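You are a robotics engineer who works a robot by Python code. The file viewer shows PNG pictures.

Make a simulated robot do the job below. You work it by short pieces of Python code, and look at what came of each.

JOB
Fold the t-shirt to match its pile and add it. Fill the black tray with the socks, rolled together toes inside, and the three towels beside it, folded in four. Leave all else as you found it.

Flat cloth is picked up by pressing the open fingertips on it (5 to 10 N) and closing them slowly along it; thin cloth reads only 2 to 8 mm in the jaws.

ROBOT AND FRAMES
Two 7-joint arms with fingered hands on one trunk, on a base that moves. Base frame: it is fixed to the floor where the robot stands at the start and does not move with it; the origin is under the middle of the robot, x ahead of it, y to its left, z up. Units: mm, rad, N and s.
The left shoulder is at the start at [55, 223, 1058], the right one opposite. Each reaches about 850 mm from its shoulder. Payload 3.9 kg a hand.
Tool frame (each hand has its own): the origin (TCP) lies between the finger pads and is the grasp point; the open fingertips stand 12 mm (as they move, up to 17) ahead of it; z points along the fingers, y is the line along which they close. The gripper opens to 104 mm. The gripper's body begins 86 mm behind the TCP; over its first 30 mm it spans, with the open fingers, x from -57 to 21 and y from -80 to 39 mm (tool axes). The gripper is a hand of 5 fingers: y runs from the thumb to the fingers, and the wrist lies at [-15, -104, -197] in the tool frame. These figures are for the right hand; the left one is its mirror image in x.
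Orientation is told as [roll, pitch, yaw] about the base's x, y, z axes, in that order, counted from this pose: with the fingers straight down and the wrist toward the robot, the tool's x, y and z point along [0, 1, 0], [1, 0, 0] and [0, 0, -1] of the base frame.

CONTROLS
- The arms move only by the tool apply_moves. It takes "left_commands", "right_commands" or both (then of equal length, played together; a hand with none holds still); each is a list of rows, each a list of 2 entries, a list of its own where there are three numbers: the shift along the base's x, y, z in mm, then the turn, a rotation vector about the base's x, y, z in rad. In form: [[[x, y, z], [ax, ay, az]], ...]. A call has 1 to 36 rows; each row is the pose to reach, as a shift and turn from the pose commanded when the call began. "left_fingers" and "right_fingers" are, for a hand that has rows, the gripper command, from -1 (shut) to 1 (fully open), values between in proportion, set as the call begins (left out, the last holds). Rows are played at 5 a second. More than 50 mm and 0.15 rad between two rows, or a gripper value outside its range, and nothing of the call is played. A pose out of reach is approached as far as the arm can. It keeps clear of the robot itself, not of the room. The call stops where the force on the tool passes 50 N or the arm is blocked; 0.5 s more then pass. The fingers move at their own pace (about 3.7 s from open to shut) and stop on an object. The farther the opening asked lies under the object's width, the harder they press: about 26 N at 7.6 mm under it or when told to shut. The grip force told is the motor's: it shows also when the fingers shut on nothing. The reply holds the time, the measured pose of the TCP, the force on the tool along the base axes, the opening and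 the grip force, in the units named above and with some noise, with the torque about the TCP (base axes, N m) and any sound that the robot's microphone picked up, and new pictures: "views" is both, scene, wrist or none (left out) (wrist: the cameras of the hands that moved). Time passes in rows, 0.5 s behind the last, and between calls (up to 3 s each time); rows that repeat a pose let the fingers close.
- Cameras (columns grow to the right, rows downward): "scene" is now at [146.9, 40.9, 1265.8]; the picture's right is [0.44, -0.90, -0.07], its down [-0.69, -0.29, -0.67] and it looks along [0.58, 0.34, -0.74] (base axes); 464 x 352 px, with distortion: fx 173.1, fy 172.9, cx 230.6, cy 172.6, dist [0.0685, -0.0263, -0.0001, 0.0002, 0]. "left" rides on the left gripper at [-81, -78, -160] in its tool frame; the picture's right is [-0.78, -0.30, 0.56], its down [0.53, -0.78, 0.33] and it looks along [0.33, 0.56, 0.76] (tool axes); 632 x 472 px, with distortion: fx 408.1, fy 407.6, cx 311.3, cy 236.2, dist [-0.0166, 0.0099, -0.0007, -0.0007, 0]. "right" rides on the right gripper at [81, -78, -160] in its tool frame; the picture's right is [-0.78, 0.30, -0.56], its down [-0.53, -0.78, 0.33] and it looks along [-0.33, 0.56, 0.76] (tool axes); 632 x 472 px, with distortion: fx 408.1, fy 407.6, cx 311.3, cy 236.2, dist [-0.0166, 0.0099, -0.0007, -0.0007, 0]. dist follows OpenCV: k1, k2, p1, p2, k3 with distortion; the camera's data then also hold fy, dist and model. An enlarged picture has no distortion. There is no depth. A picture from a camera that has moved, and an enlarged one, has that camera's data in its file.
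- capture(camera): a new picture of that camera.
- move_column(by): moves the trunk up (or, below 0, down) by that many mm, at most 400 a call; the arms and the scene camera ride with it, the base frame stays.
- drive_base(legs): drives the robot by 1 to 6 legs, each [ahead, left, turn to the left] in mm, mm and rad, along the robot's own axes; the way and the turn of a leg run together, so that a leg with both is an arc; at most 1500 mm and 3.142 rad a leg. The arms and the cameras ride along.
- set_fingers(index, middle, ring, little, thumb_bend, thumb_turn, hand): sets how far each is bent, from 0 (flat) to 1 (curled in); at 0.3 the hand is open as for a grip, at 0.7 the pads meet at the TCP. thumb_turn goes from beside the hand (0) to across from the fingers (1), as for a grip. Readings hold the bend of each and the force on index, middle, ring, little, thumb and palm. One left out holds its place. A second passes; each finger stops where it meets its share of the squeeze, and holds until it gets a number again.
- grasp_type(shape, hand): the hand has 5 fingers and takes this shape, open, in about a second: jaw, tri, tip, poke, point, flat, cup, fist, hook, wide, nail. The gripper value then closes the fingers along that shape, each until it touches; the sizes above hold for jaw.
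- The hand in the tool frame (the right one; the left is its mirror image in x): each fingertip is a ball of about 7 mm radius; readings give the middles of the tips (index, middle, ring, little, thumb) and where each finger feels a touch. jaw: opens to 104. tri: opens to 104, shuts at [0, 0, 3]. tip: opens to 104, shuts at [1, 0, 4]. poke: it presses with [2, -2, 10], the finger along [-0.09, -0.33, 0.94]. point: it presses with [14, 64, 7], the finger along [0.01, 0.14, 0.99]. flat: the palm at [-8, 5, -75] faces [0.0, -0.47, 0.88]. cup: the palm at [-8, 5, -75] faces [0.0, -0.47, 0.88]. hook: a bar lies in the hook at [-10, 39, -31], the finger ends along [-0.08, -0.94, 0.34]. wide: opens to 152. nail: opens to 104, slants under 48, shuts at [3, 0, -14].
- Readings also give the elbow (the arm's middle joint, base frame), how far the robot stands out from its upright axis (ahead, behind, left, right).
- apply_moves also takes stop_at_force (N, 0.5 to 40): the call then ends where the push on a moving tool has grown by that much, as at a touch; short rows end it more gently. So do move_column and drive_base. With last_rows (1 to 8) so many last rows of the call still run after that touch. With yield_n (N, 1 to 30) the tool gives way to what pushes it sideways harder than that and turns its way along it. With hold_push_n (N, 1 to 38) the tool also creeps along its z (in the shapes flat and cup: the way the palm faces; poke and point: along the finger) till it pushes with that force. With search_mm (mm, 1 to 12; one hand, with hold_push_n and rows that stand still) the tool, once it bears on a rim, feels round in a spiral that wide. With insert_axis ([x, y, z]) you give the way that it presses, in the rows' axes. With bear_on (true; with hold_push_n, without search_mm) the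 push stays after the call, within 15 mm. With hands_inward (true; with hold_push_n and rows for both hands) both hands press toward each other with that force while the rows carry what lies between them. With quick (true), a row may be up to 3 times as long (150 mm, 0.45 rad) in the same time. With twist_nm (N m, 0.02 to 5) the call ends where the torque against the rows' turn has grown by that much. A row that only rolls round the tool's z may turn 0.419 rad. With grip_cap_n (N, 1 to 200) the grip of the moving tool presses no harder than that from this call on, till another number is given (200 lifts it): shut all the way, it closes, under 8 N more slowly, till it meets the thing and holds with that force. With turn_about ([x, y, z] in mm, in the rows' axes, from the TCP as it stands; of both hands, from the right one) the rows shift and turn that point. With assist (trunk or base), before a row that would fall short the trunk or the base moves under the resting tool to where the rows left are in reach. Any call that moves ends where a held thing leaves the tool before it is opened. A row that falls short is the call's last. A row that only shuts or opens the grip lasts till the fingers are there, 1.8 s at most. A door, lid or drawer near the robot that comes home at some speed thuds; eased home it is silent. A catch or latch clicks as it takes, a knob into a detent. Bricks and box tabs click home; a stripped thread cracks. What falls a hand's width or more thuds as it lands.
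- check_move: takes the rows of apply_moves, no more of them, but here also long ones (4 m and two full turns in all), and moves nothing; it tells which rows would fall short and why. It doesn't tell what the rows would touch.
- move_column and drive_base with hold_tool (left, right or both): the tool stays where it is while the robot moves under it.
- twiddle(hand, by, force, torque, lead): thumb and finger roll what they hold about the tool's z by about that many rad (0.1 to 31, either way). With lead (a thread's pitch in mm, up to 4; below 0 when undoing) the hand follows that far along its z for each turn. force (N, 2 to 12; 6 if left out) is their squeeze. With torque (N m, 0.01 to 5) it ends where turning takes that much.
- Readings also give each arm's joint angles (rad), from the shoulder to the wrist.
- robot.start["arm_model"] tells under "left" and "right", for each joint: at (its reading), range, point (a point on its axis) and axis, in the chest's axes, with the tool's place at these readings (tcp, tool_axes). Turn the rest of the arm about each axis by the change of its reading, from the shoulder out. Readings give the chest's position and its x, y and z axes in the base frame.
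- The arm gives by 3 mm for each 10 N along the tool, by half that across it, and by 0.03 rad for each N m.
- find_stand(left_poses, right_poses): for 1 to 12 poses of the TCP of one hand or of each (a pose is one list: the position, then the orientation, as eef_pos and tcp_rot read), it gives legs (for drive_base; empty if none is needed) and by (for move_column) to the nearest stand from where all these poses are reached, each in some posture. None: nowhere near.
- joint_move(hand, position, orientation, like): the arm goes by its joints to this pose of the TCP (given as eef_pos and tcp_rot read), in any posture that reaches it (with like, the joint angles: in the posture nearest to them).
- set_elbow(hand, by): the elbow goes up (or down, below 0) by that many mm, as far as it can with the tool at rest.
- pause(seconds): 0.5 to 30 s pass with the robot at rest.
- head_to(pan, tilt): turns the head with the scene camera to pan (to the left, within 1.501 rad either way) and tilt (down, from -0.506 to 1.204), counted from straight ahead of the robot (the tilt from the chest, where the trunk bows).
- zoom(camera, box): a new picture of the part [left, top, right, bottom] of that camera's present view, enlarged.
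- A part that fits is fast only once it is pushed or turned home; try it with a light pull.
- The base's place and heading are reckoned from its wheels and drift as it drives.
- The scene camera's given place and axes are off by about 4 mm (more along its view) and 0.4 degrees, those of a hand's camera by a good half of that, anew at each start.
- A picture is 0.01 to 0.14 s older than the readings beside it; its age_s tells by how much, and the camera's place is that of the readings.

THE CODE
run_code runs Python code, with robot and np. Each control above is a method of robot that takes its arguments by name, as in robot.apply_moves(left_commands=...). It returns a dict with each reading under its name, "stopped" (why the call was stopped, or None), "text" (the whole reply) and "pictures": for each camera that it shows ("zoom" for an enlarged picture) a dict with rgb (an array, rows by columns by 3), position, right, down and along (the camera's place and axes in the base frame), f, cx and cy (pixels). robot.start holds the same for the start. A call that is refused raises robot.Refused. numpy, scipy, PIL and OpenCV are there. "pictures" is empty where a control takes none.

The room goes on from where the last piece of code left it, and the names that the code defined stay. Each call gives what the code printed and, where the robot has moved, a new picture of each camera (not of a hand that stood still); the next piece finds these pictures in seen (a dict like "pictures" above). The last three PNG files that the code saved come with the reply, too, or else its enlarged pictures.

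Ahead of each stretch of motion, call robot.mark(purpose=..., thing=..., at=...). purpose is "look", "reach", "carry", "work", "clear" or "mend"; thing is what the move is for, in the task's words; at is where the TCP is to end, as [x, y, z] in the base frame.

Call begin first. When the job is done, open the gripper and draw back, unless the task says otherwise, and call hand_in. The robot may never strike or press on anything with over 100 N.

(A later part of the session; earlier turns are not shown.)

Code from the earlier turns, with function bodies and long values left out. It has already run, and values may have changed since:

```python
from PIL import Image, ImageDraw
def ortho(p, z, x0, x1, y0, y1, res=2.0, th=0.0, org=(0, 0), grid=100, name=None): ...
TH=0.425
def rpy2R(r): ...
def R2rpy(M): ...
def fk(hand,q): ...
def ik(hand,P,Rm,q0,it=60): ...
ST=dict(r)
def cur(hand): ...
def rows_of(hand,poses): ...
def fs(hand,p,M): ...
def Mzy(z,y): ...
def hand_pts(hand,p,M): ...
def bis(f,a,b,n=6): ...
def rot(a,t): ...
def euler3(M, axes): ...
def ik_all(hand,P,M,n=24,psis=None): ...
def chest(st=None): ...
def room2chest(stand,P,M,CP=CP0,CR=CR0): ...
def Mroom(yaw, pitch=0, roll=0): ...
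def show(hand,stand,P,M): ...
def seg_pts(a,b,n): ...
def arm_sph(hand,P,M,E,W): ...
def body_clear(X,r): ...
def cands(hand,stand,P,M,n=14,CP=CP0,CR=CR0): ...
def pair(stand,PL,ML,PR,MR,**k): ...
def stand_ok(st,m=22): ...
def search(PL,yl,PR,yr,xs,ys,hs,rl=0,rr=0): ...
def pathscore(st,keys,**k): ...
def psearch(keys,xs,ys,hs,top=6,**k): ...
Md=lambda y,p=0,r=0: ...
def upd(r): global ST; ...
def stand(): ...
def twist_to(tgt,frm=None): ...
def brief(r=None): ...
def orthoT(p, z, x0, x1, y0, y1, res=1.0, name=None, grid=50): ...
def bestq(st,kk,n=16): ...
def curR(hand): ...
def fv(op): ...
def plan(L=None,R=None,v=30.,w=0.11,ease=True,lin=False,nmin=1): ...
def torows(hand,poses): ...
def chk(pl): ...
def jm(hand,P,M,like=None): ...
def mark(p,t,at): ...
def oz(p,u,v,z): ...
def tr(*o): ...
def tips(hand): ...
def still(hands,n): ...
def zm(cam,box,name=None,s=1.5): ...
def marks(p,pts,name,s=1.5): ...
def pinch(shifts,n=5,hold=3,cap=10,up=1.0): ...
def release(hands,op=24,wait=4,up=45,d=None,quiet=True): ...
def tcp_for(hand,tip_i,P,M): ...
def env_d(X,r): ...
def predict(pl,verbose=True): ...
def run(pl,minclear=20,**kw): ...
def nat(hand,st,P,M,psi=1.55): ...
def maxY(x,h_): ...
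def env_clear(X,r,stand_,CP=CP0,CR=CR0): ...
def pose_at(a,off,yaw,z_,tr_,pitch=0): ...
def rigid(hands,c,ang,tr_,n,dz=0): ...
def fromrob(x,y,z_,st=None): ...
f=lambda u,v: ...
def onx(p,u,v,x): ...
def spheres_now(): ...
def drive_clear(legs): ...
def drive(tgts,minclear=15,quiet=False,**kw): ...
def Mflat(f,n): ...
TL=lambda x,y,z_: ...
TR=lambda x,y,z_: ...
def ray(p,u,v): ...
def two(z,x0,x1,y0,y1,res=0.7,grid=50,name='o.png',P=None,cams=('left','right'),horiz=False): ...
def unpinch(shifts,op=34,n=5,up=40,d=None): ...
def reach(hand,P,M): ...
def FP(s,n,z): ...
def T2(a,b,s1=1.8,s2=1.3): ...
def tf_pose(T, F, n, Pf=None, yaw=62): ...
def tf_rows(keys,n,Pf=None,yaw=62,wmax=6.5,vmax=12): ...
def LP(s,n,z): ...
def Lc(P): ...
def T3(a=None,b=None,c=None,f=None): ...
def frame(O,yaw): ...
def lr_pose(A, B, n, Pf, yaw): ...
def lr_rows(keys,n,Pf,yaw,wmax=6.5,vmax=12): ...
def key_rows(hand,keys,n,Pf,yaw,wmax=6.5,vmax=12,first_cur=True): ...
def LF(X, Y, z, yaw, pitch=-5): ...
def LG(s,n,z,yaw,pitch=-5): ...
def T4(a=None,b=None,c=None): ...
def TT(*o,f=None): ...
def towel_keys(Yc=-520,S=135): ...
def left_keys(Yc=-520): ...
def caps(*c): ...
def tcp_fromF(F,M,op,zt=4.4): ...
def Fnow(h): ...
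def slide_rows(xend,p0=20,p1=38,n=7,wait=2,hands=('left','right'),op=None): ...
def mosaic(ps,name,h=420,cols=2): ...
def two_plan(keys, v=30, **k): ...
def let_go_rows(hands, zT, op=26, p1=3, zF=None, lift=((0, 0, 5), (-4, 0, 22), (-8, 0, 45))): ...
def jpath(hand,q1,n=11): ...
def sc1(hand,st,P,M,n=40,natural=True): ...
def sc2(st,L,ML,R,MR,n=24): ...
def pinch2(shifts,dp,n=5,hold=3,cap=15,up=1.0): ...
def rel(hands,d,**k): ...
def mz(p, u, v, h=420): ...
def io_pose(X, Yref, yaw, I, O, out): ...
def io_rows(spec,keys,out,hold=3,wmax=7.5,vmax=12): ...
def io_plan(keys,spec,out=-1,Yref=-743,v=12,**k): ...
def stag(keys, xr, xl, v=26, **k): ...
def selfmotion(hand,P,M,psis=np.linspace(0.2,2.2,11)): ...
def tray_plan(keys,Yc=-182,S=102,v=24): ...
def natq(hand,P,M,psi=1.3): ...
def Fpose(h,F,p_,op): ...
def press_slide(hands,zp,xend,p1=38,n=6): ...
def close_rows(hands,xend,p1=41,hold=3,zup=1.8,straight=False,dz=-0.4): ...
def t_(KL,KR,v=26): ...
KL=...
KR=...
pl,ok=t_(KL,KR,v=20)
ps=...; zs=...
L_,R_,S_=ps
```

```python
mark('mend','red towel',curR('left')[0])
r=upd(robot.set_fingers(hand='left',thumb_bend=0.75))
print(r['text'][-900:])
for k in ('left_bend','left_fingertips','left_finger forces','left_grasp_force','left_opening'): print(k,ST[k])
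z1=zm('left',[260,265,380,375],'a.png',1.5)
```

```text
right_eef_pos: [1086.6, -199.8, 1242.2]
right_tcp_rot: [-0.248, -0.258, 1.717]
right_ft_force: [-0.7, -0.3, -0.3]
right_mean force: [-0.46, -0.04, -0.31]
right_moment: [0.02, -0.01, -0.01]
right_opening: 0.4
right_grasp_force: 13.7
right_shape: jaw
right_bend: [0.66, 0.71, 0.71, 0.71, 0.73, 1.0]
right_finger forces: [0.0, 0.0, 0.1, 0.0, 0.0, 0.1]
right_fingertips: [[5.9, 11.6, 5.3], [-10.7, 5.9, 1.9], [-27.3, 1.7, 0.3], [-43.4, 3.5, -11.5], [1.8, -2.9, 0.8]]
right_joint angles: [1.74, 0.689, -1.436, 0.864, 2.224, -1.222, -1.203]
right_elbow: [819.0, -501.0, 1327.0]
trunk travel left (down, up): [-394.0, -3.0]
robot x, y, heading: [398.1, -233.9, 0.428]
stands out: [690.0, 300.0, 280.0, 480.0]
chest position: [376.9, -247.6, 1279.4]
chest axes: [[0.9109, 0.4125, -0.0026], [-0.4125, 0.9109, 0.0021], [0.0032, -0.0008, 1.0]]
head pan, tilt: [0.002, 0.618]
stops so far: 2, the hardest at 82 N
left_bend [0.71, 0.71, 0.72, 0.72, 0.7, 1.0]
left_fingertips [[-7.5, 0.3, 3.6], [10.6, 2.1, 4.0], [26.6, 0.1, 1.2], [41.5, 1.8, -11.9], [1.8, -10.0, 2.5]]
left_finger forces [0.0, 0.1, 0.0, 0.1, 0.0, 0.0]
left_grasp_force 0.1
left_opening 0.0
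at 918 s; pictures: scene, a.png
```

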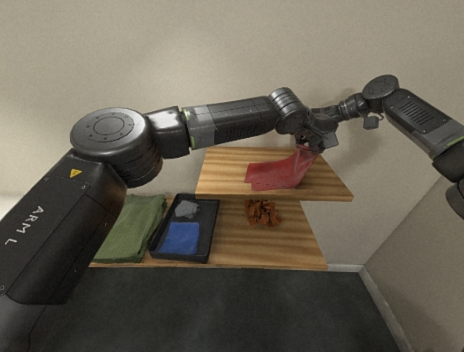

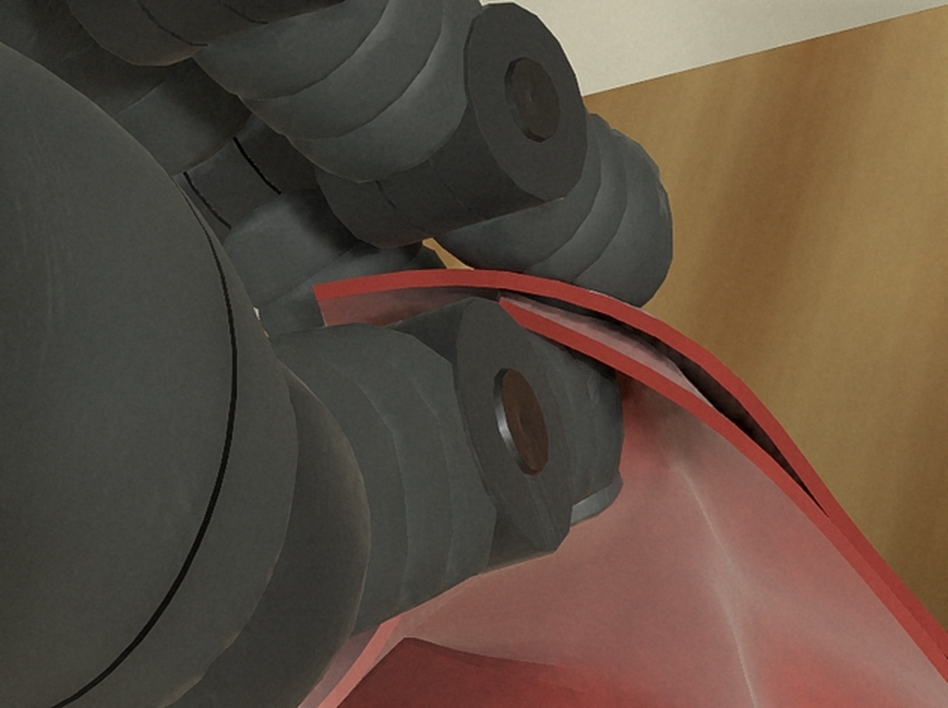

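```python
r=upd(robot.set_fingers(hand='left',index=0.69,middle=0.695,thumb_bend=0.80))
for k in ('left_bend','left_fingertips','left_grasp_force','left_opening'): print(k,ST[k])
z1=zm('left',[260,265,380,375],'a.png',1.5)
```

```text
left_bend [0.57, 0.66, 0.72, 0.72, 0.75, 1.0]
left_fingertips [[-6.4, 15.9, 6.4], [11.2, 11.4, 5.4], [26.6, 0.1, 1.2], [41.5, 1.8, -11.9], [-0.9, 3.0, -0.7]]
left_grasp_force 0.0
left_opening 2.2
at 919 s; pictures: scene, left, a.png
```

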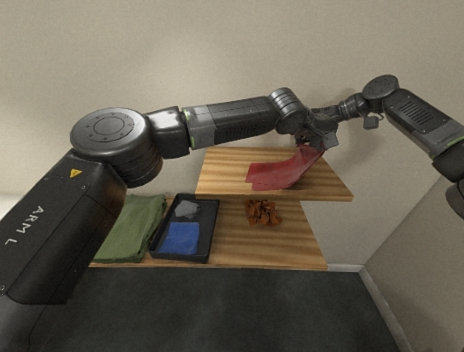

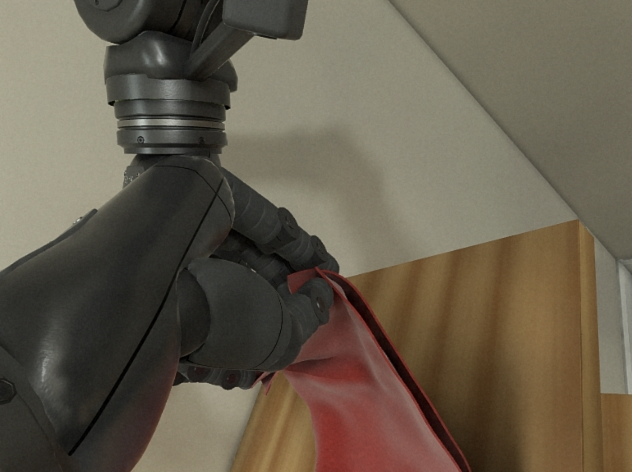

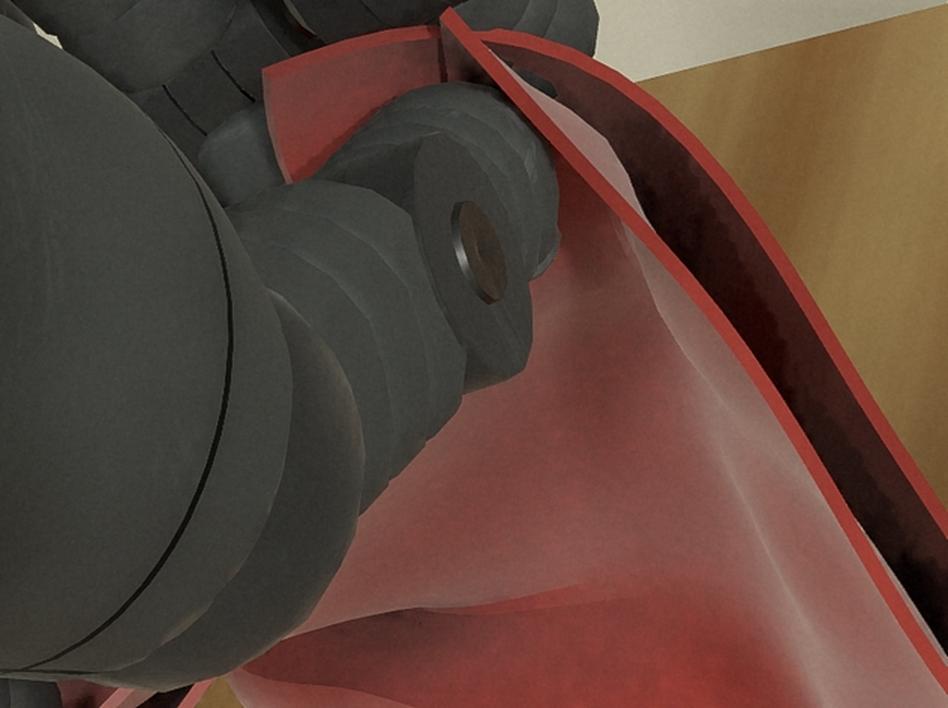

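```python
KL=[((806,-655,1320),Md(-64,25,8)),((802,-672,1385),Md(-64,27,6)),((800,-675,1430),Md(-64,28,5))]
KR=[((905,-650,1298),Md(73,18,-14)),((901,-670,1362),Md(71,22,-14)),((899,-675,1406),Md(70,25,-14))]
pl,ok=t_(KL,KR,v=24)
```

```text
["left hand would fall short: row 8, 9 (row 8: the arm would meet the robot's body; short by 4.0 mm and 0.0 rad; no clear posture reaches the last pose from here; it does with the base 100.0 mm ahead and 0.0 to the left; it does with the tool turned by [0.017, -0.244, 0.07] rad about the base axes; with assist the robot looks for a place from which the rows are in reach)"] 9
pred left {} elbow end [ 538. -298. 1430.] q [ 2.09 -0.37 -1.39  0.47  1.94 -0.85 -0.21]
pred right {} elbow end [ 547. -753. 1403.] q [ 2.    0.52 -1.37  0.34  2.29 -1.5  -1.23]
[102, 102, 102, 101, 102, 102, 102, 102, 102]
at 919 s; pictures: scene
```

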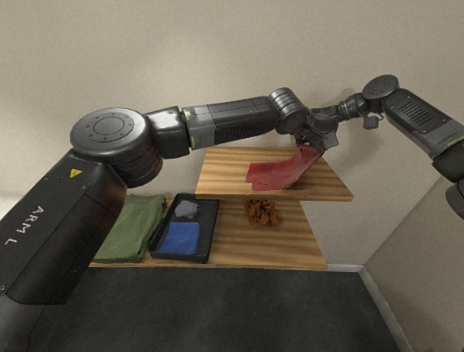

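```python
KL=[((810,-642,1320),Md(-64,26,10)),((812,-642,1385),Md(-64,28,10)),((812,-638,1432),Md(-64,29,10))]
KR=[((909,-637,1298),Md(72,20,-15)),((911,-640,1362),Md(69,26,-17)),((911,-638,1408),Md(67,31,-18))]
pl,ok=t_(KL,KR,v=24)
if ok:
    mark('mend','red towel',KL[-1][0])
    r=run(pl,hold=3,lf=0,grip_cap_n=14)
    ps=caps('left','right','scene');zs=zm('scene',[265,70,385,210],'b.png',2);print(ST['left_fingertips'])
```

```text
['every row is in reach'] 9
pred left {} elbow end [ 558. -247. 1433.] q [ 2.07 -0.21 -1.39  0.74  1.76 -0.8  -0.05]
pred right {} elbow end [ 529. -800. 1373.] q [ 1.92  0.69 -1.34  0.79  2.27 -1.16 -1.04]
[102, 102, 102, 101, 102, 102, 102, 102, 102]
["left joints allow a turn about the tool's z of: [0.175, -0.698]", "right joints allow a turn about the tool's z of: [1.396, -0.175]", 'stops so far: 2, the hardest at 82 N']
L [ 812.1 -638.  1432.2] ypr [-64.  29.  10.] F [ 0.8  0.1 -0.2] open 0.0 grip 14.2 ff [0.1, 0.0, 0.1, 0.0, 0.0, 0.1] q [ 2.09 -0.22 -1.45  0.71  1.84 -0.79 -0.08] elb [ 551. -246. 1439.]
R [ 910.4 -637.3 1408.3] ypr [ 67.  31. -18.] F [-0.7 -0.  -0.6] open 0.4 grip 14.2 ff [0.0, 0.0, 0.1, 0.1, 0.0, 0.0] q [ 1.94  0.7  -1.39  0.8   2.31 -1.14 -1.05] elb [ 523. -797. 1378.]
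stand 266 -377 0.2 chest z 1279.4 t 922.1
[[-5.1, 2.9, 3.7], [11.0, 2.8, 4.3], [26.6, 0.1, 1.2], [41.5, 1.8, -11.9], [1.6, -8.4, 2.9]]
at 923 s; pictures: scene, right, left, b.png
```

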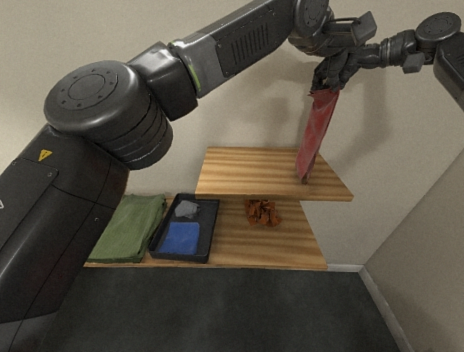

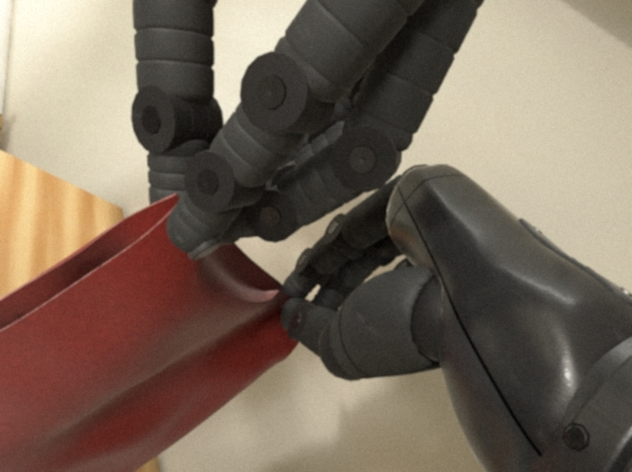

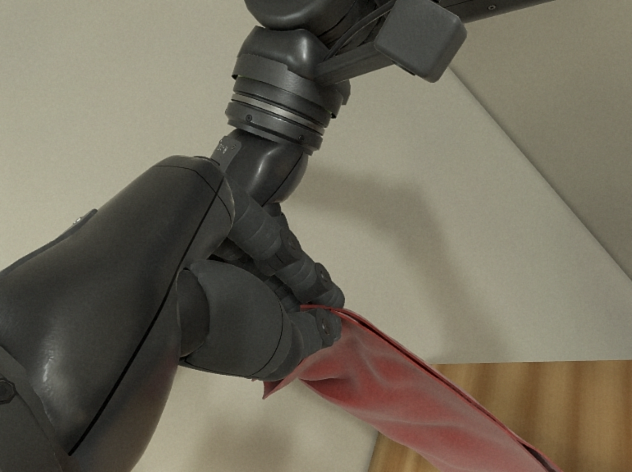

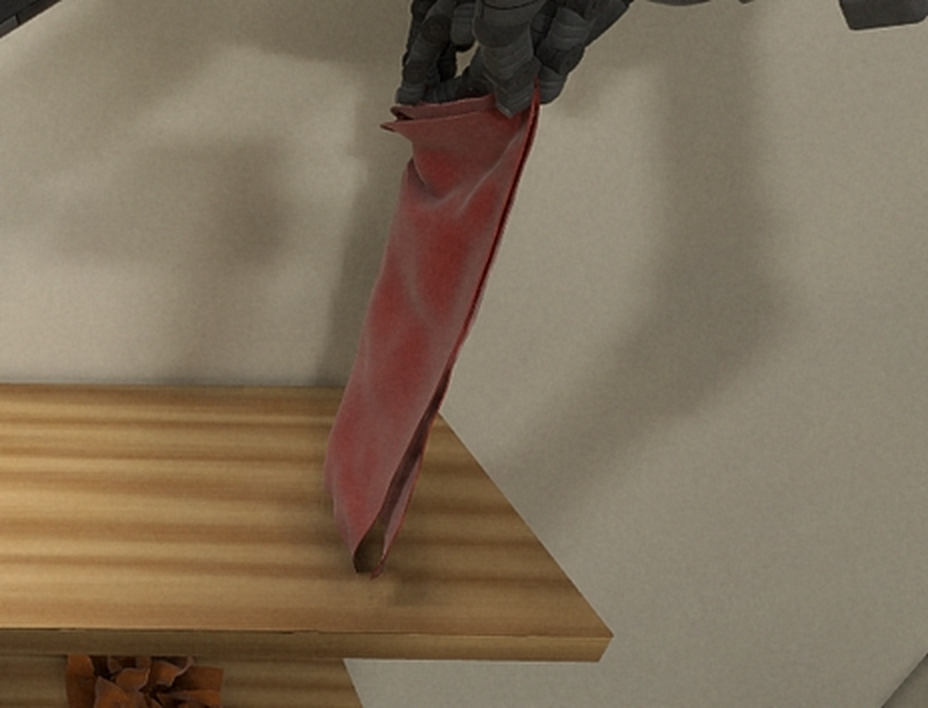

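```python
z1=zm('left',[260,265,380,375],'a.png',1.3);z2=zm('scene',[288,155,328,195],'b.png',1.5)
for u,v in ((357,572),(375,578)):
    print([oz(zs,u/2,v/2,z_) for z_ in (1135,1150,1160)])
```

```text
[array([ 807.9, -619.3, 1135. ]), array([ 789.4, -609.7, 1150. ]), array([ 777.1, -603.3, 1160. ])]
[array([ 801.7, -629. , 1135. ]), array([ 783.5, -619. , 1150. ]), array([ 771.3, -612.4, 1160. ])]
at 923 s; pictures: a.png, b.png
```

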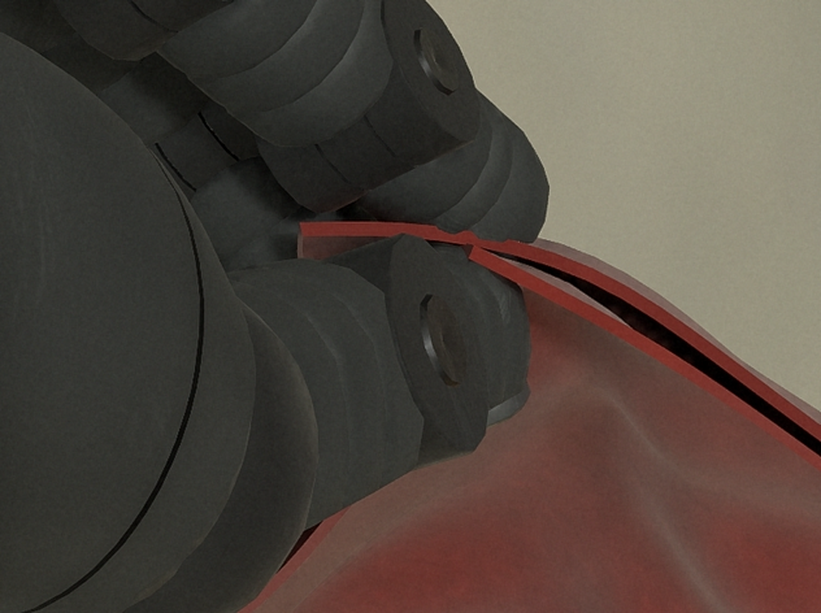

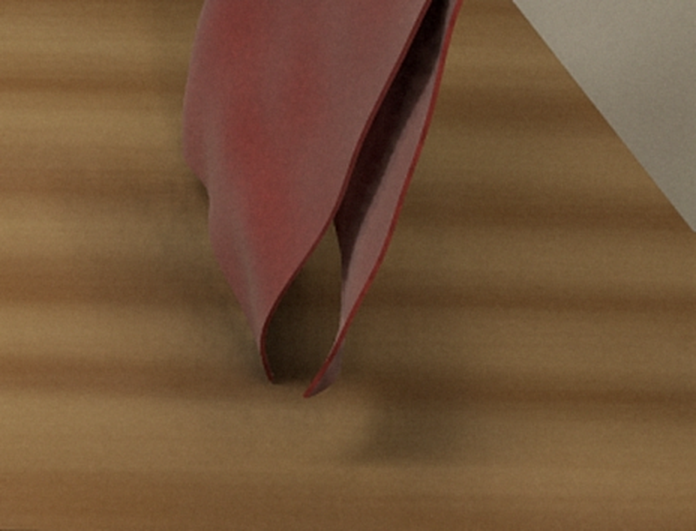

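```python
Y0=-638
KL=[((814,Y0+8,1434),Md(-64,29,10)),((814,Y0+35,1410),Md(-64,28,10)),((812,Y0+100,1368),Md(-63,26,9)),((806,Y0+165,1312),Md(-62,24,8)),((800,Y0+212,1262),Md(-62,24,7))]
KR=[((911,Y0+8,1401),Md(67,31,-18)),((911,Y0+34,1377),Md(68,29,-17)),((909,Y0+96,1336),Md(70,25,-16)),((904,Y0+157,1282),Md(72,20,-15)),((898,Y0+200,1235),Md(74,15,-14))]
pl,ok=t_(KL,KR,v=20)
if ok:
    mark('mend','red towel',KL[-1][0])
    r=run(pl)
    ps=caps('left','right','scene');zs=zm('scene',[225,110,365,215],'b.png',2)
```

```text
['every row is in reach'] 16
pred left {} elbow end [ 558.  -14. 1376.] q [ 1.91  0.52 -1.65  1.64  1.64 -0.58  0.13]
pred right {} elbow end [ 574. -737. 1345.] q [ 1.8   0.47 -1.6   1.11  2.14 -0.88 -0.82]
[102, 103, 102, 102, 102, 102, 102, 102, 102, 103, 103, 103, 103, 103, 102, 102]
["left joints allow a turn about the tool's z of: [1.92, 0.0]", "right joints allow a turn about the tool's z of: [0.524, -0.698]", 'stops so far: 2, the hardest at 82 N']
L [ 800.  -424.4 1262.2] ypr [-62.  25.   7.] F [ 0.6 -0.2  0.2] open 0.0 grip 14.3 ff [0.1, 0.0, 0.0, 0.1, 0.0, 0.0] q [ 1.91  0.52 -1.66  1.65  1.6  -0.57  0.17] elb [ 556.   -9. 1376.]
R [ 897.9 -437.5 1234.6] ypr [ 74.  15. -14.] F [-0.2  0.5  0.1] open 0.4 grip 13.8 ff [0.0, 0.0, 0.0, 0.0, 0.0, 0.1] q [ 1.79  0.48 -1.58  1.11  2.13 -0.89 -0.83] elb [ 570. -736. 1345.]
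stand 266 -377 0.2 chest z 1279.4 t 927.0
at 927 s; pictures: scene, right, left, b.png
```

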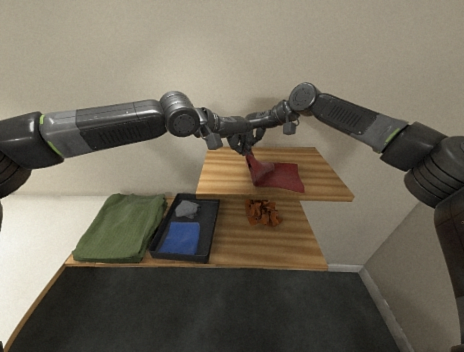

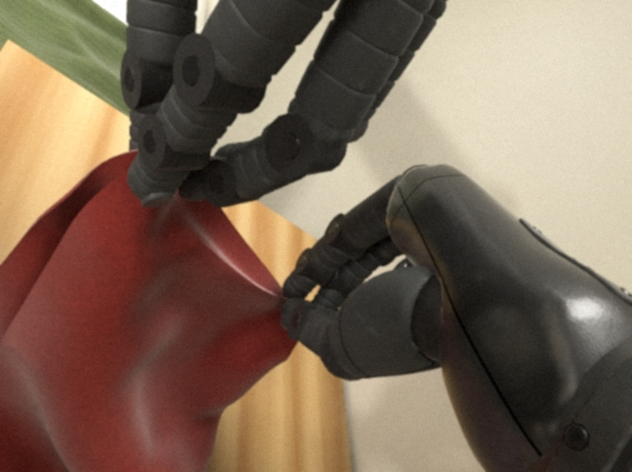

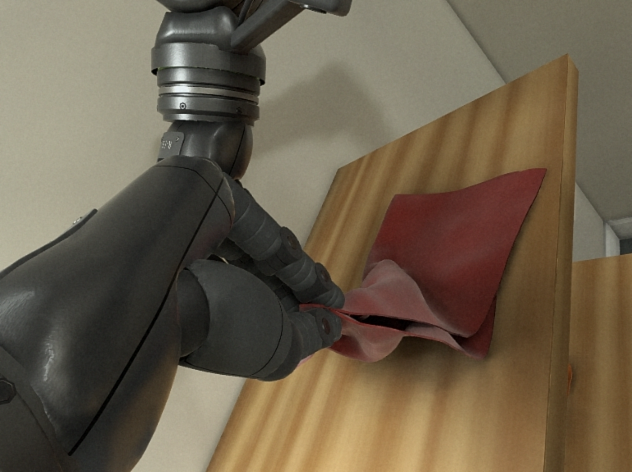

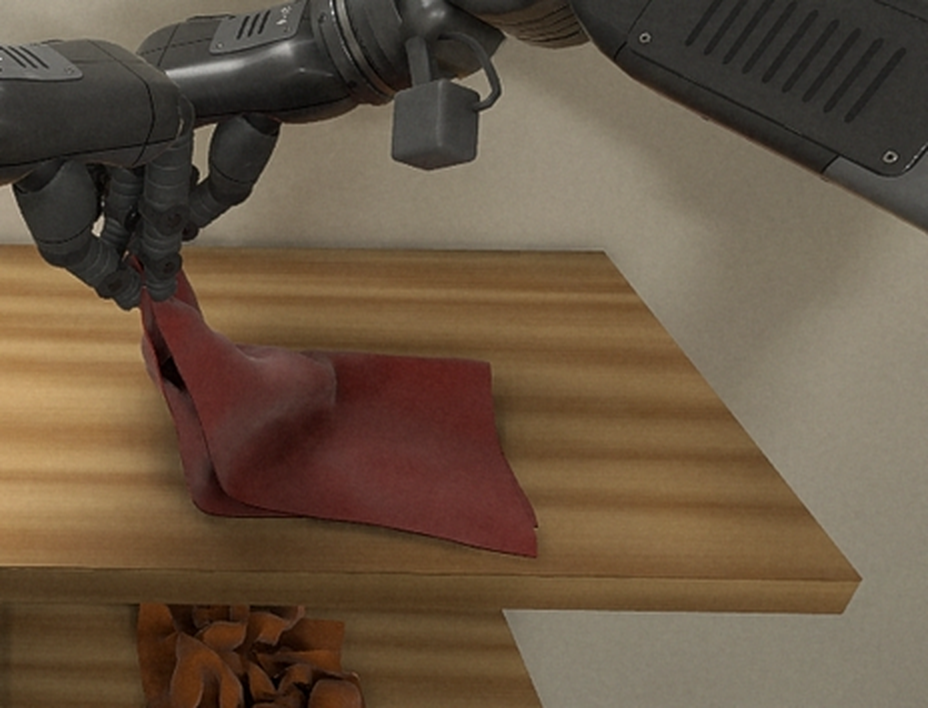

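```python
L_,R_,S_=ps
print('A corner',tr((L_,546,169),(zs,537/2,556/2)),oz(L_,546,169,1135))
print('B corner',oz(zs,538/2,528/2,1133))
print('crease corner',tr((L_,394,195),(zs,490/2,364/2)),oz(L_,394,195,1136))
a=ortho(L_,1135,740,960,-700,-380,res=0.5,th=TH,grid=20);b=ortho(zs,1135,740,960,-700,-380,res=0.5,th=TH,grid=20)
Image.fromarray(np.vstack([a,b])).save('a.png')
```

```text
A corner (array([ 763.2, -611.2, 1134.8]), [0.5, 0.5]) [ 763.5 -611.6 1135. ]
B corner [ 784.7 -619.2 1133. ]
crease corner (array([ 910.1, -631.7, 1147.9]), [0.9, 0.9]) [ 925.8 -648.4 1136. ]
at 927 s; pictures: a.png
```

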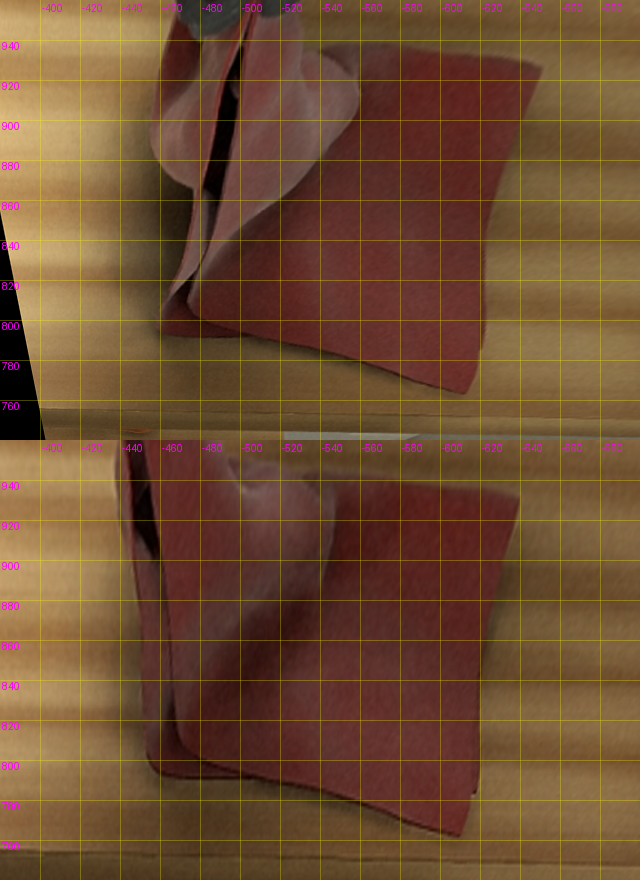

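```python
KL=[((800,-468,1260),Md(-62,20,6)),((795,-535,1238),Md(-64,12,5)),((790,-584,1195),Md(-66,4,3)),((787,-603,1154),Md(-66,0,2))]
KR=[((899,-478,1240),Md(74,18,-12)),((895,-538,1222),Md(74,22,-10)),((891,-582,1187),Md(75,24,-8)),((888,-599,1156),Md(76,24,-6))]
pl,ok=t_(KL,KR,v=20)
if ok:
    mark('work','red towel',KL[-1][0])
    r=run(pl)
    ps=caps('left','right','scene');zs=zm('scene',[240,140,340,215],'b.png',2)
```

```text
['every row is in reach'] 13
pred left {} elbow end [ 590. -248. 1342.] q [ 1.78 -0.22 -1.68  0.86  1.85 -0.94 -0.1 ]
pred right {} elbow end [ 540. -805. 1268.] q [ 1.52  0.72 -1.38  0.92  2.41 -1.17 -1.32]
[102, 102, 101, 101, 101, 101, 101, 101, 101, 101, 101, 101, 101]
["left joints allow a turn about the tool's z of: [0.349, -0.873]", "right joints allow a turn about the tool's z of: [0.873, -0.349]", 'stops so far: 2, the hardest at 82 N']
L [ 786.6 -604.  1153.8] ypr [-66.  -0.   2.] F [ 0.7 -0.2  1. ] open 0.0 grip 13.7 ff [0.0, 0.1, 0.1, 0.0, 0.1, 0.1] q [ 1.77 -0.22 -1.66  0.85  1.83 -0.96 -0.11] elb [ 587. -247. 1340.]
R [ 887.9 -600.3 1156.5] ypr [76. 24. -6.] F [-0.8 -0.1  0.8] open 0.4 grip 13.9 ff [0.0, 0.1, 0.0, 0.1, 0.1, 0.0] q [ 1.52  0.72 -1.39  0.91  2.42 -1.17 -1.32] elb [ 537. -802. 1271.]
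stand 266 -377 0.2 chest z 1278.7 t 930.6
at 931 s; pictures: scene, right, left, b.png
```

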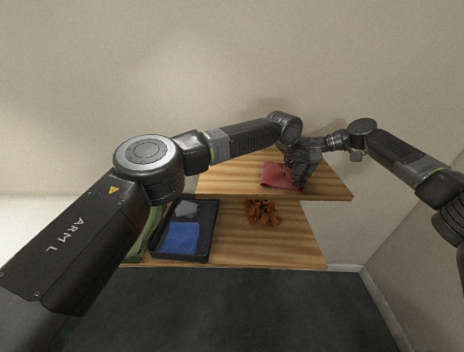

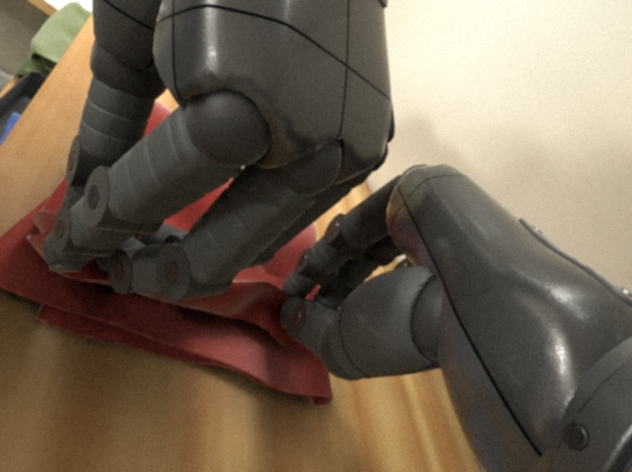

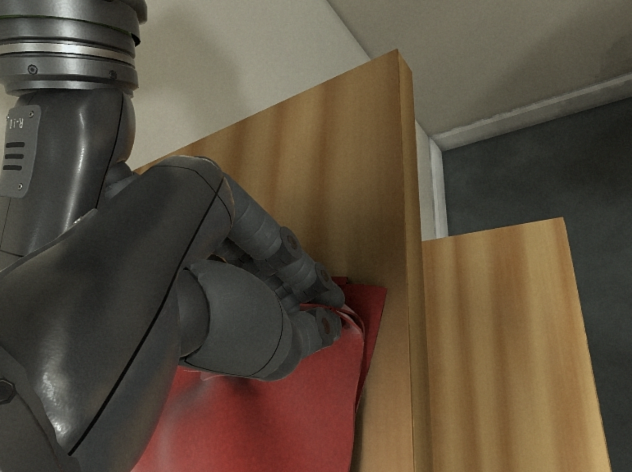

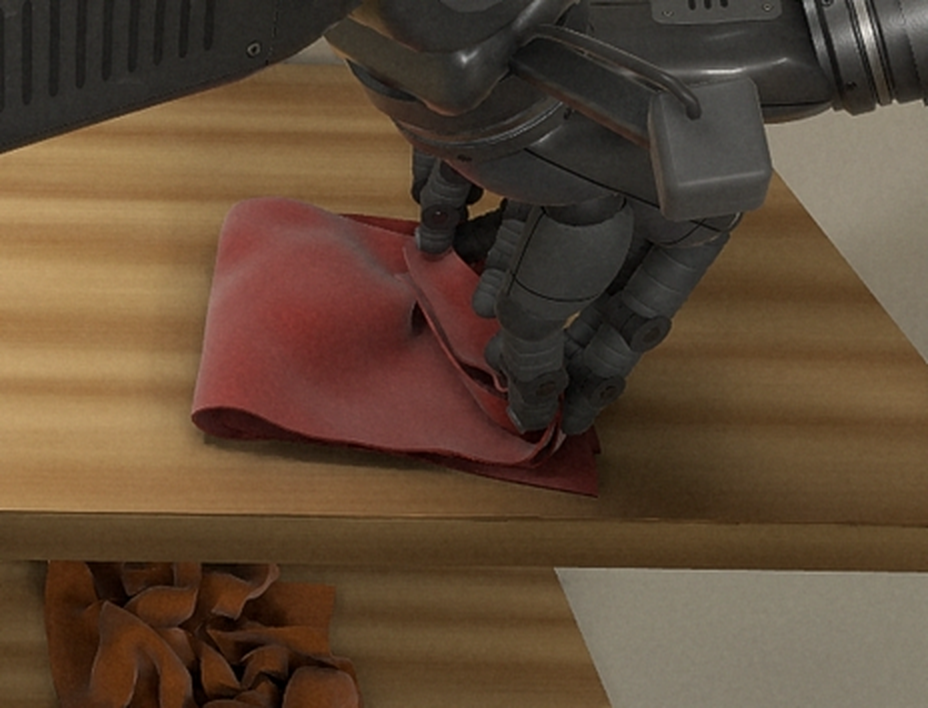

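```python
pR,MR=curR('right')
rows=[(pR+[0,-3,1],MR),(pR+[0,-7,3],MR),(pR+[0,-11,8],MR),(pR+[-1,-16,20],MR),(pR+[-4,-28,38],Md(75,22,-6)),(pR+[-10,-48,52],Md(72,20,-6)),(pR+[-16,-66,58],Md(69,19,-6))]
mark('clear','red towel',rows[-1][0])
r=run({'right':rows},rf=28)
ps=caps('left','right','scene');zs=zm('scene',[240,140,340,215],'b.png',2)
```

```text
["right joints allow a turn about the tool's z of: [3.491, -0.524]", 'stops so far: 2, the hardest at 82 N']
L [ 787.3 -604.4 1153.6] ypr [-66.  -0.   2.] F [-0.   0.1  0.8] open 0.0 grip 14.0 ff [0.1, 0.1, 0.0, 0.0, 0.0, 0.0] q [ 1.77 -0.22 -1.66  0.85  1.83 -0.96 -0.11] elb [ 587. -247. 1340.]
R [ 872.4 -666.5 1213.7] ypr [69. 19. -6.] F [-0.3 -0.3 -0.5] open 28.5 grip 0.1 ff [0.0, 0.1, 0.1, 0.1, 0.0, 0.1] q [ 1.68  0.84 -1.44  0.97  2.33 -1.23 -1.16] elb [ 510. -832. 1307.]
stand 266 -377 0.2 chest z 1279.4 t 932.5
at 933 s; pictures: scene, right, b.png
```

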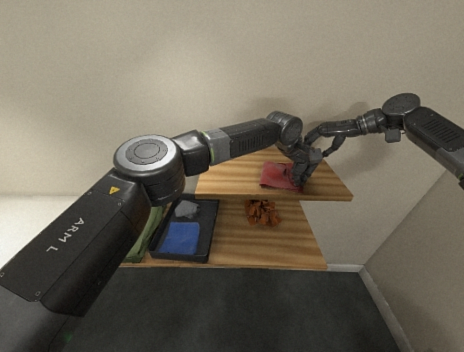

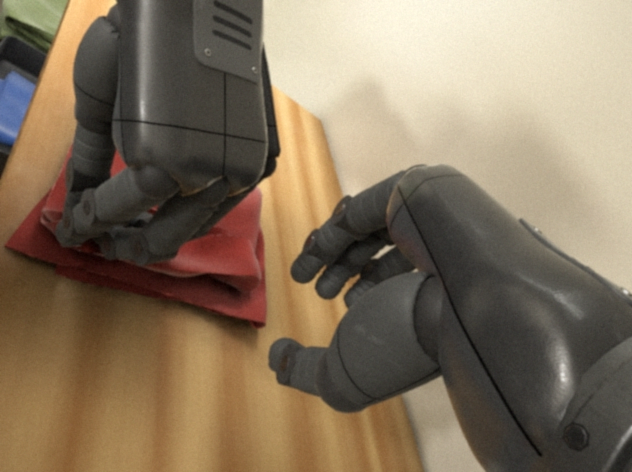

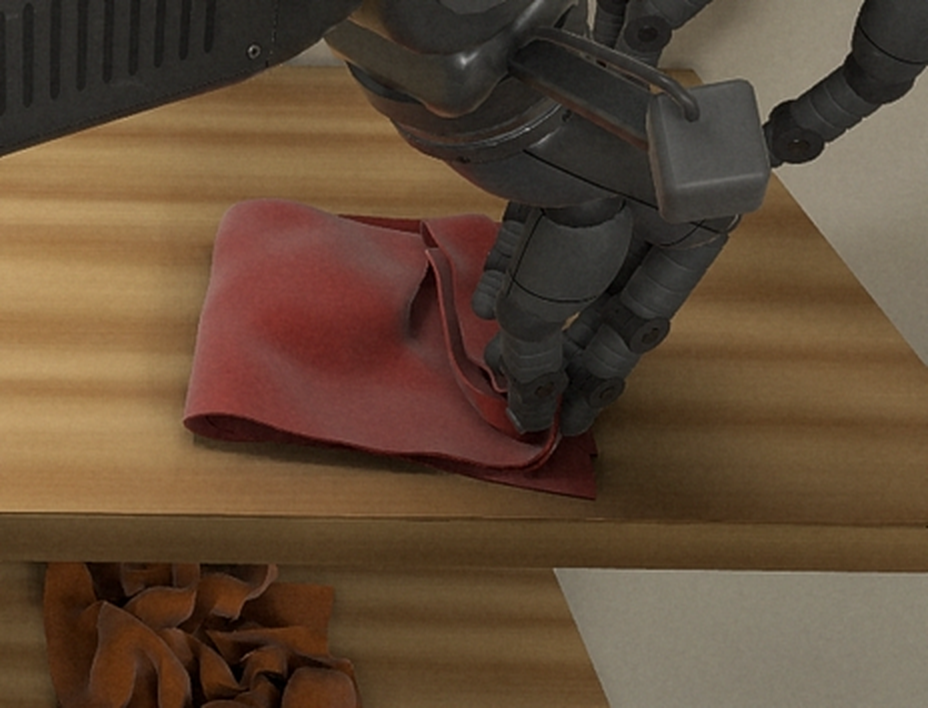

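```python
T0=tips('left')[4];print(T0)
def byT(T,M,op): return np.array(T,float)-M@np.array([0,-(op+14.6)/2,3.2])
rows=[]
N=9
for i in range(1,N+1):
    op=min(48,5.6*i);f=op/48;M=Md(-66-8*f,24*f,2)
    rows.append((byT(T0+np.array([4*f,-8*f,0.5*f]),M,op),M))
for d in ((12,-16,0.5),(24,-24,1),(36,-32,2),(44,-42,5)):
    rows.append((byT(T0+np.array(d),M,48),M))
pl={'left':rows};c=chk(pl);print(c);predict(pl);print(rows[-1][0])
```

```text
[ 786.4 -596.3 1150.9]
['every row is in reach']
pred left {} elbow end [ 588. -275. 1282.] q [ 1.57 -0.3  -1.38  0.58  1.94 -0.71 -0.65]
[ 837.82 -664.57 1171.55]
at 933 s; pictures: scene
```

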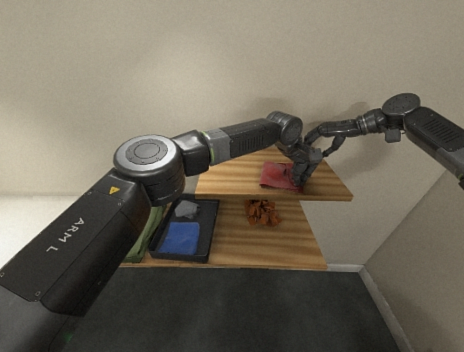

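```python
rows=[]
for i in range(1,N+1):
    op=min(48,5.6*i);f=op/48;M=Md(-66-8*f,24*f,2)
    rows.append((byT(T0+np.array([4*f,-6*f,-2.5*f]),M,op),M))
for d in ((12,-13,-2.5),(24,-21,-2.5),(36,-29,-2),(46,-38,0),(48,-42,10)):
    rows.append((byT(T0+np.array(d),M,48),M))
plr=plan(R=[((850,-740,1240),Md(62,20,-4)),((770,-800,1240),Md(52,22,0))],v=16,nmin=len(rows)-3)
R_rows=plr['right'][:];R_rows+=[R_rows[-1]]*(len(rows)-len(R_rows))
print(len(rows),len(R_rows))
pl={'left':rows,'right':R_rows};c=chk(pl);print(c);predict(pl)
print([round(np.linalg.norm(a[0]-b[0])) for a,b in zip(pl['left'],pl['right'])])
if not any('fall short' in l and 'row' in l for l in c) and len(rows)==len(R_rows):
    mark('work','red towel',rows[-1][0])
    r=run(pl,lf=48)
    ps=caps('left','right','scene');zs=zm('scene',[240,140,340,215],'b.png',2)
```

```text
14 14
['every row is in reach']
pred left {} elbow end [ 585. -283. 1286.] q [ 1.58 -0.32 -1.35  0.53  1.95 -0.73 -0.69]
pred right {} elbow end [ 388. -917. 1297.] q [ 1.73  1.29 -1.43  1.27  2.34 -1.22 -0.96]
[124, 132, 140, 147, 152, 155, 158, 161, 166, 167, 170, 173, 172, 166]
["left joints allow a turn about the tool's z of: [0.0, 0.0]", "right joints allow a turn about the tool's z of: [3.665, -1.047]", 'stops so far: 2, the hardest at 82 N']
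L [ 842.6 -664.3 1176.5] ypr [-74.  24.   2.] F [0.9 0.  0.2] open 48.5 grip 0.1 ff [0.0, 0.1, 0.0, 0.0, 0.0, 0.0] q [ 1.59 -0.34 -1.38  0.49  2.   -0.74 -0.71] elb [ 580. -282. 1289.]
R [ 770.3 -799.  1239.6] ypr [52. 22.  0.] F [ 0.2  0.2 -0.6] open 28.5 grip 0.0 ff [0.0, 0.1, 0.1, 0.0, 0.0, 0.1] q [ 1.71  1.29 -1.4   1.27  2.33 -1.23 -0.95] elb [ 386. -911. 1298.]
stand 266 -377 0.2 chest z 1279.4 t 936.0
at 936 s; pictures: scene, right, left, b.png
```

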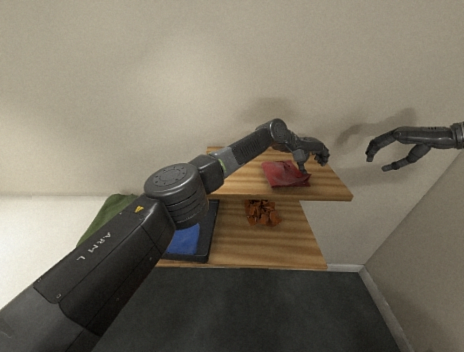

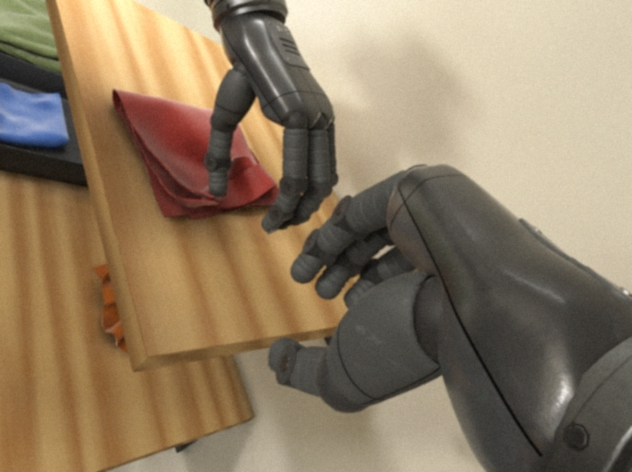

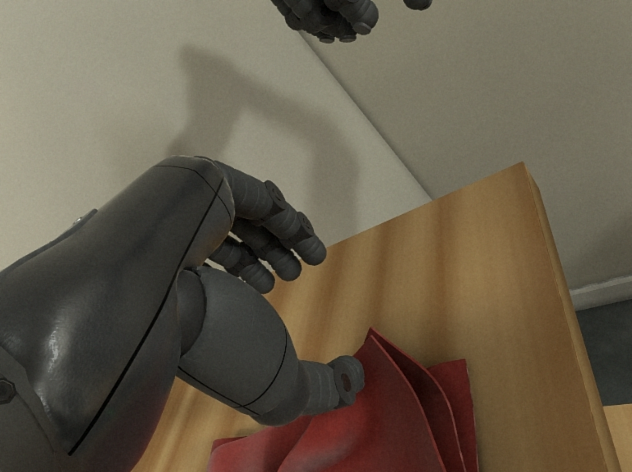

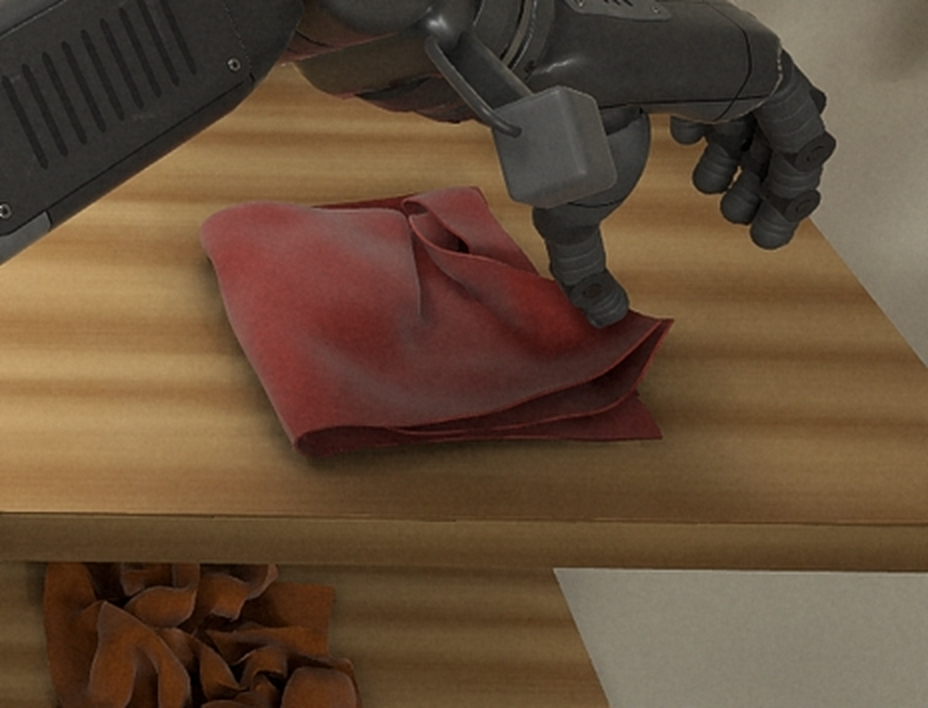

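```python
pL,ML=curR('left')
pl=plan(L=[(pL+[-2,4,22],ML),((805,-600,1215),Md(-62,22)),((760,-520,1205),Md(-45,22))],R=[((768,-795,1238),Md(52,22)),((755,-770,1225),Md(48,22)),((740,-720,1205),Md(42,22))],v=26)
c=chk(pl);print(c);predict(pl)
mark('clear','red towel',(760,-520,1205))
r=run(pl,lf=62,rf=62)
ps=caps('left','right','scene');zs=zm('scene',[240,140,340,215],'b.png',2)
```

```text
['every row is in reach']
pred left {} elbow end [ 572. -105. 1420.] q [ 2.04  0.23 -1.9   1.73  1.01 -0.6   1.22]
pred right {} elbow end [ 339. -930. 1286.] q [ 1.69  1.45 -1.47  1.8   2.07 -0.83 -0.51]
["left joints allow a turn about the tool's z of: [0.175, -2.443]", "right joints allow a turn about the tool's z of: [3.142, -2.618]", 'stops so far: 2, the hardest at 82 N']
L [ 758.3 -520.  1204.9] ypr [-45.  22.  -0.] F [-0.2  0.1  0.2] open 60.3 grip 0.1 ff [0.0, 0.0, 0.0, 0.0, 0.0, 0.1] q [ 2.03  0.23 -1.9   1.73  0.99 -0.6   1.24] elb [ 570. -100. 1418.]
R [ 739.7 -720.8 1205.3] ypr [42. 22.  0.] F [0.3 0.3 0. ] open 60.7 grip 0.0 ff [0.0, 0.0, 0.0, 0.1, 0.0, 0.0] q [ 1.66  1.45 -1.45  1.79  2.08 -0.83 -0.52] elb [ 336. -925. 1287.]
stand 266 -377 0.2 chest z 1279.0 t 938.4
at 938 s; pictures: scene, right, left, b.png
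```

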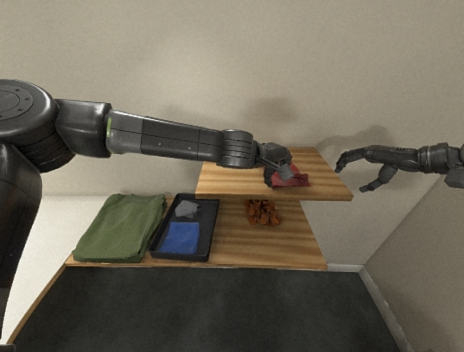

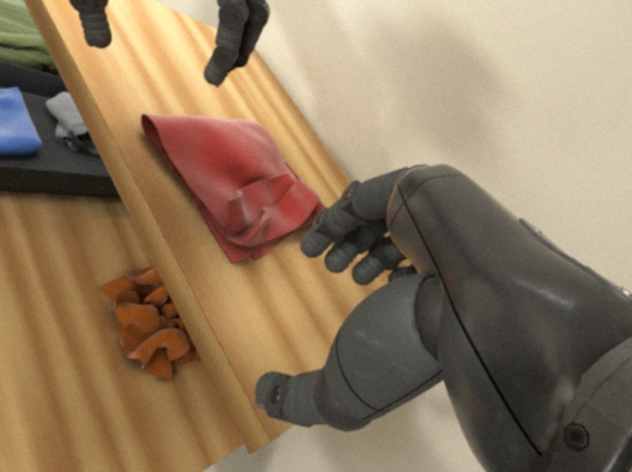

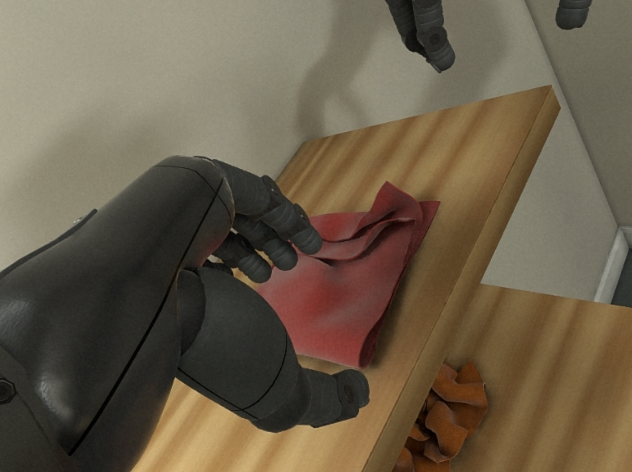

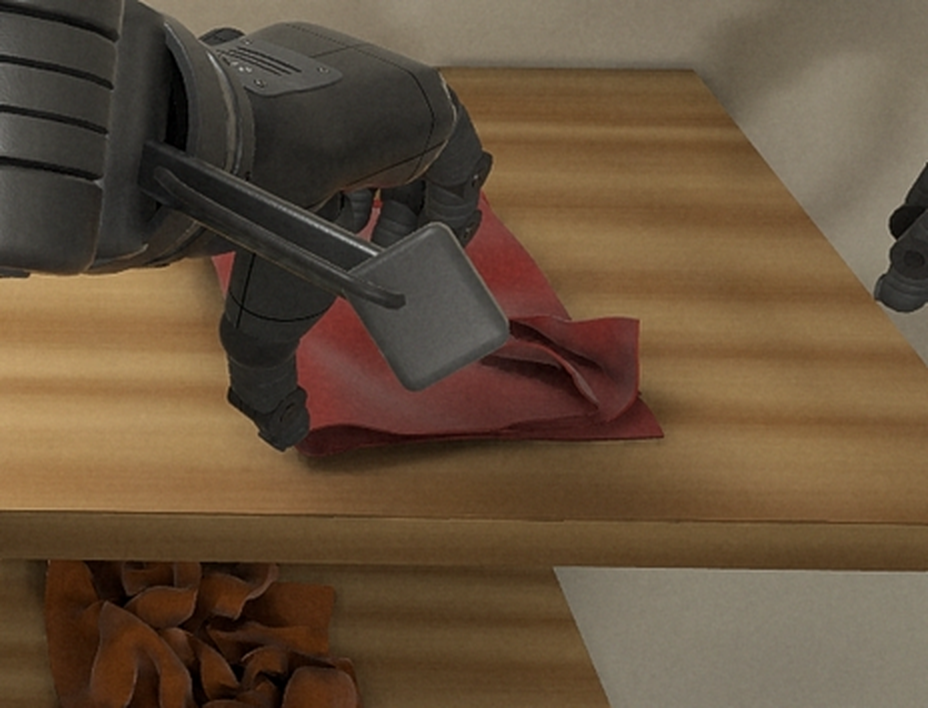

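```python
z1=zm('left',[260,165,460,385],'a.png',1.6);z2=zm('right',[130,100,340,275],'b.png',1.6)
a=ortho(ps[0],1140,740,980,-720,-420,res=0.5,th=TH,grid=20);b=ortho(ps[1],1140,740,980,-720,-420,res=0.5,th=TH,grid=20)
Image.fromarray(np.hstack([a,b])).save('c.png')
```

```text
at 938 s; pictures: a.png, b.png, c.png
```

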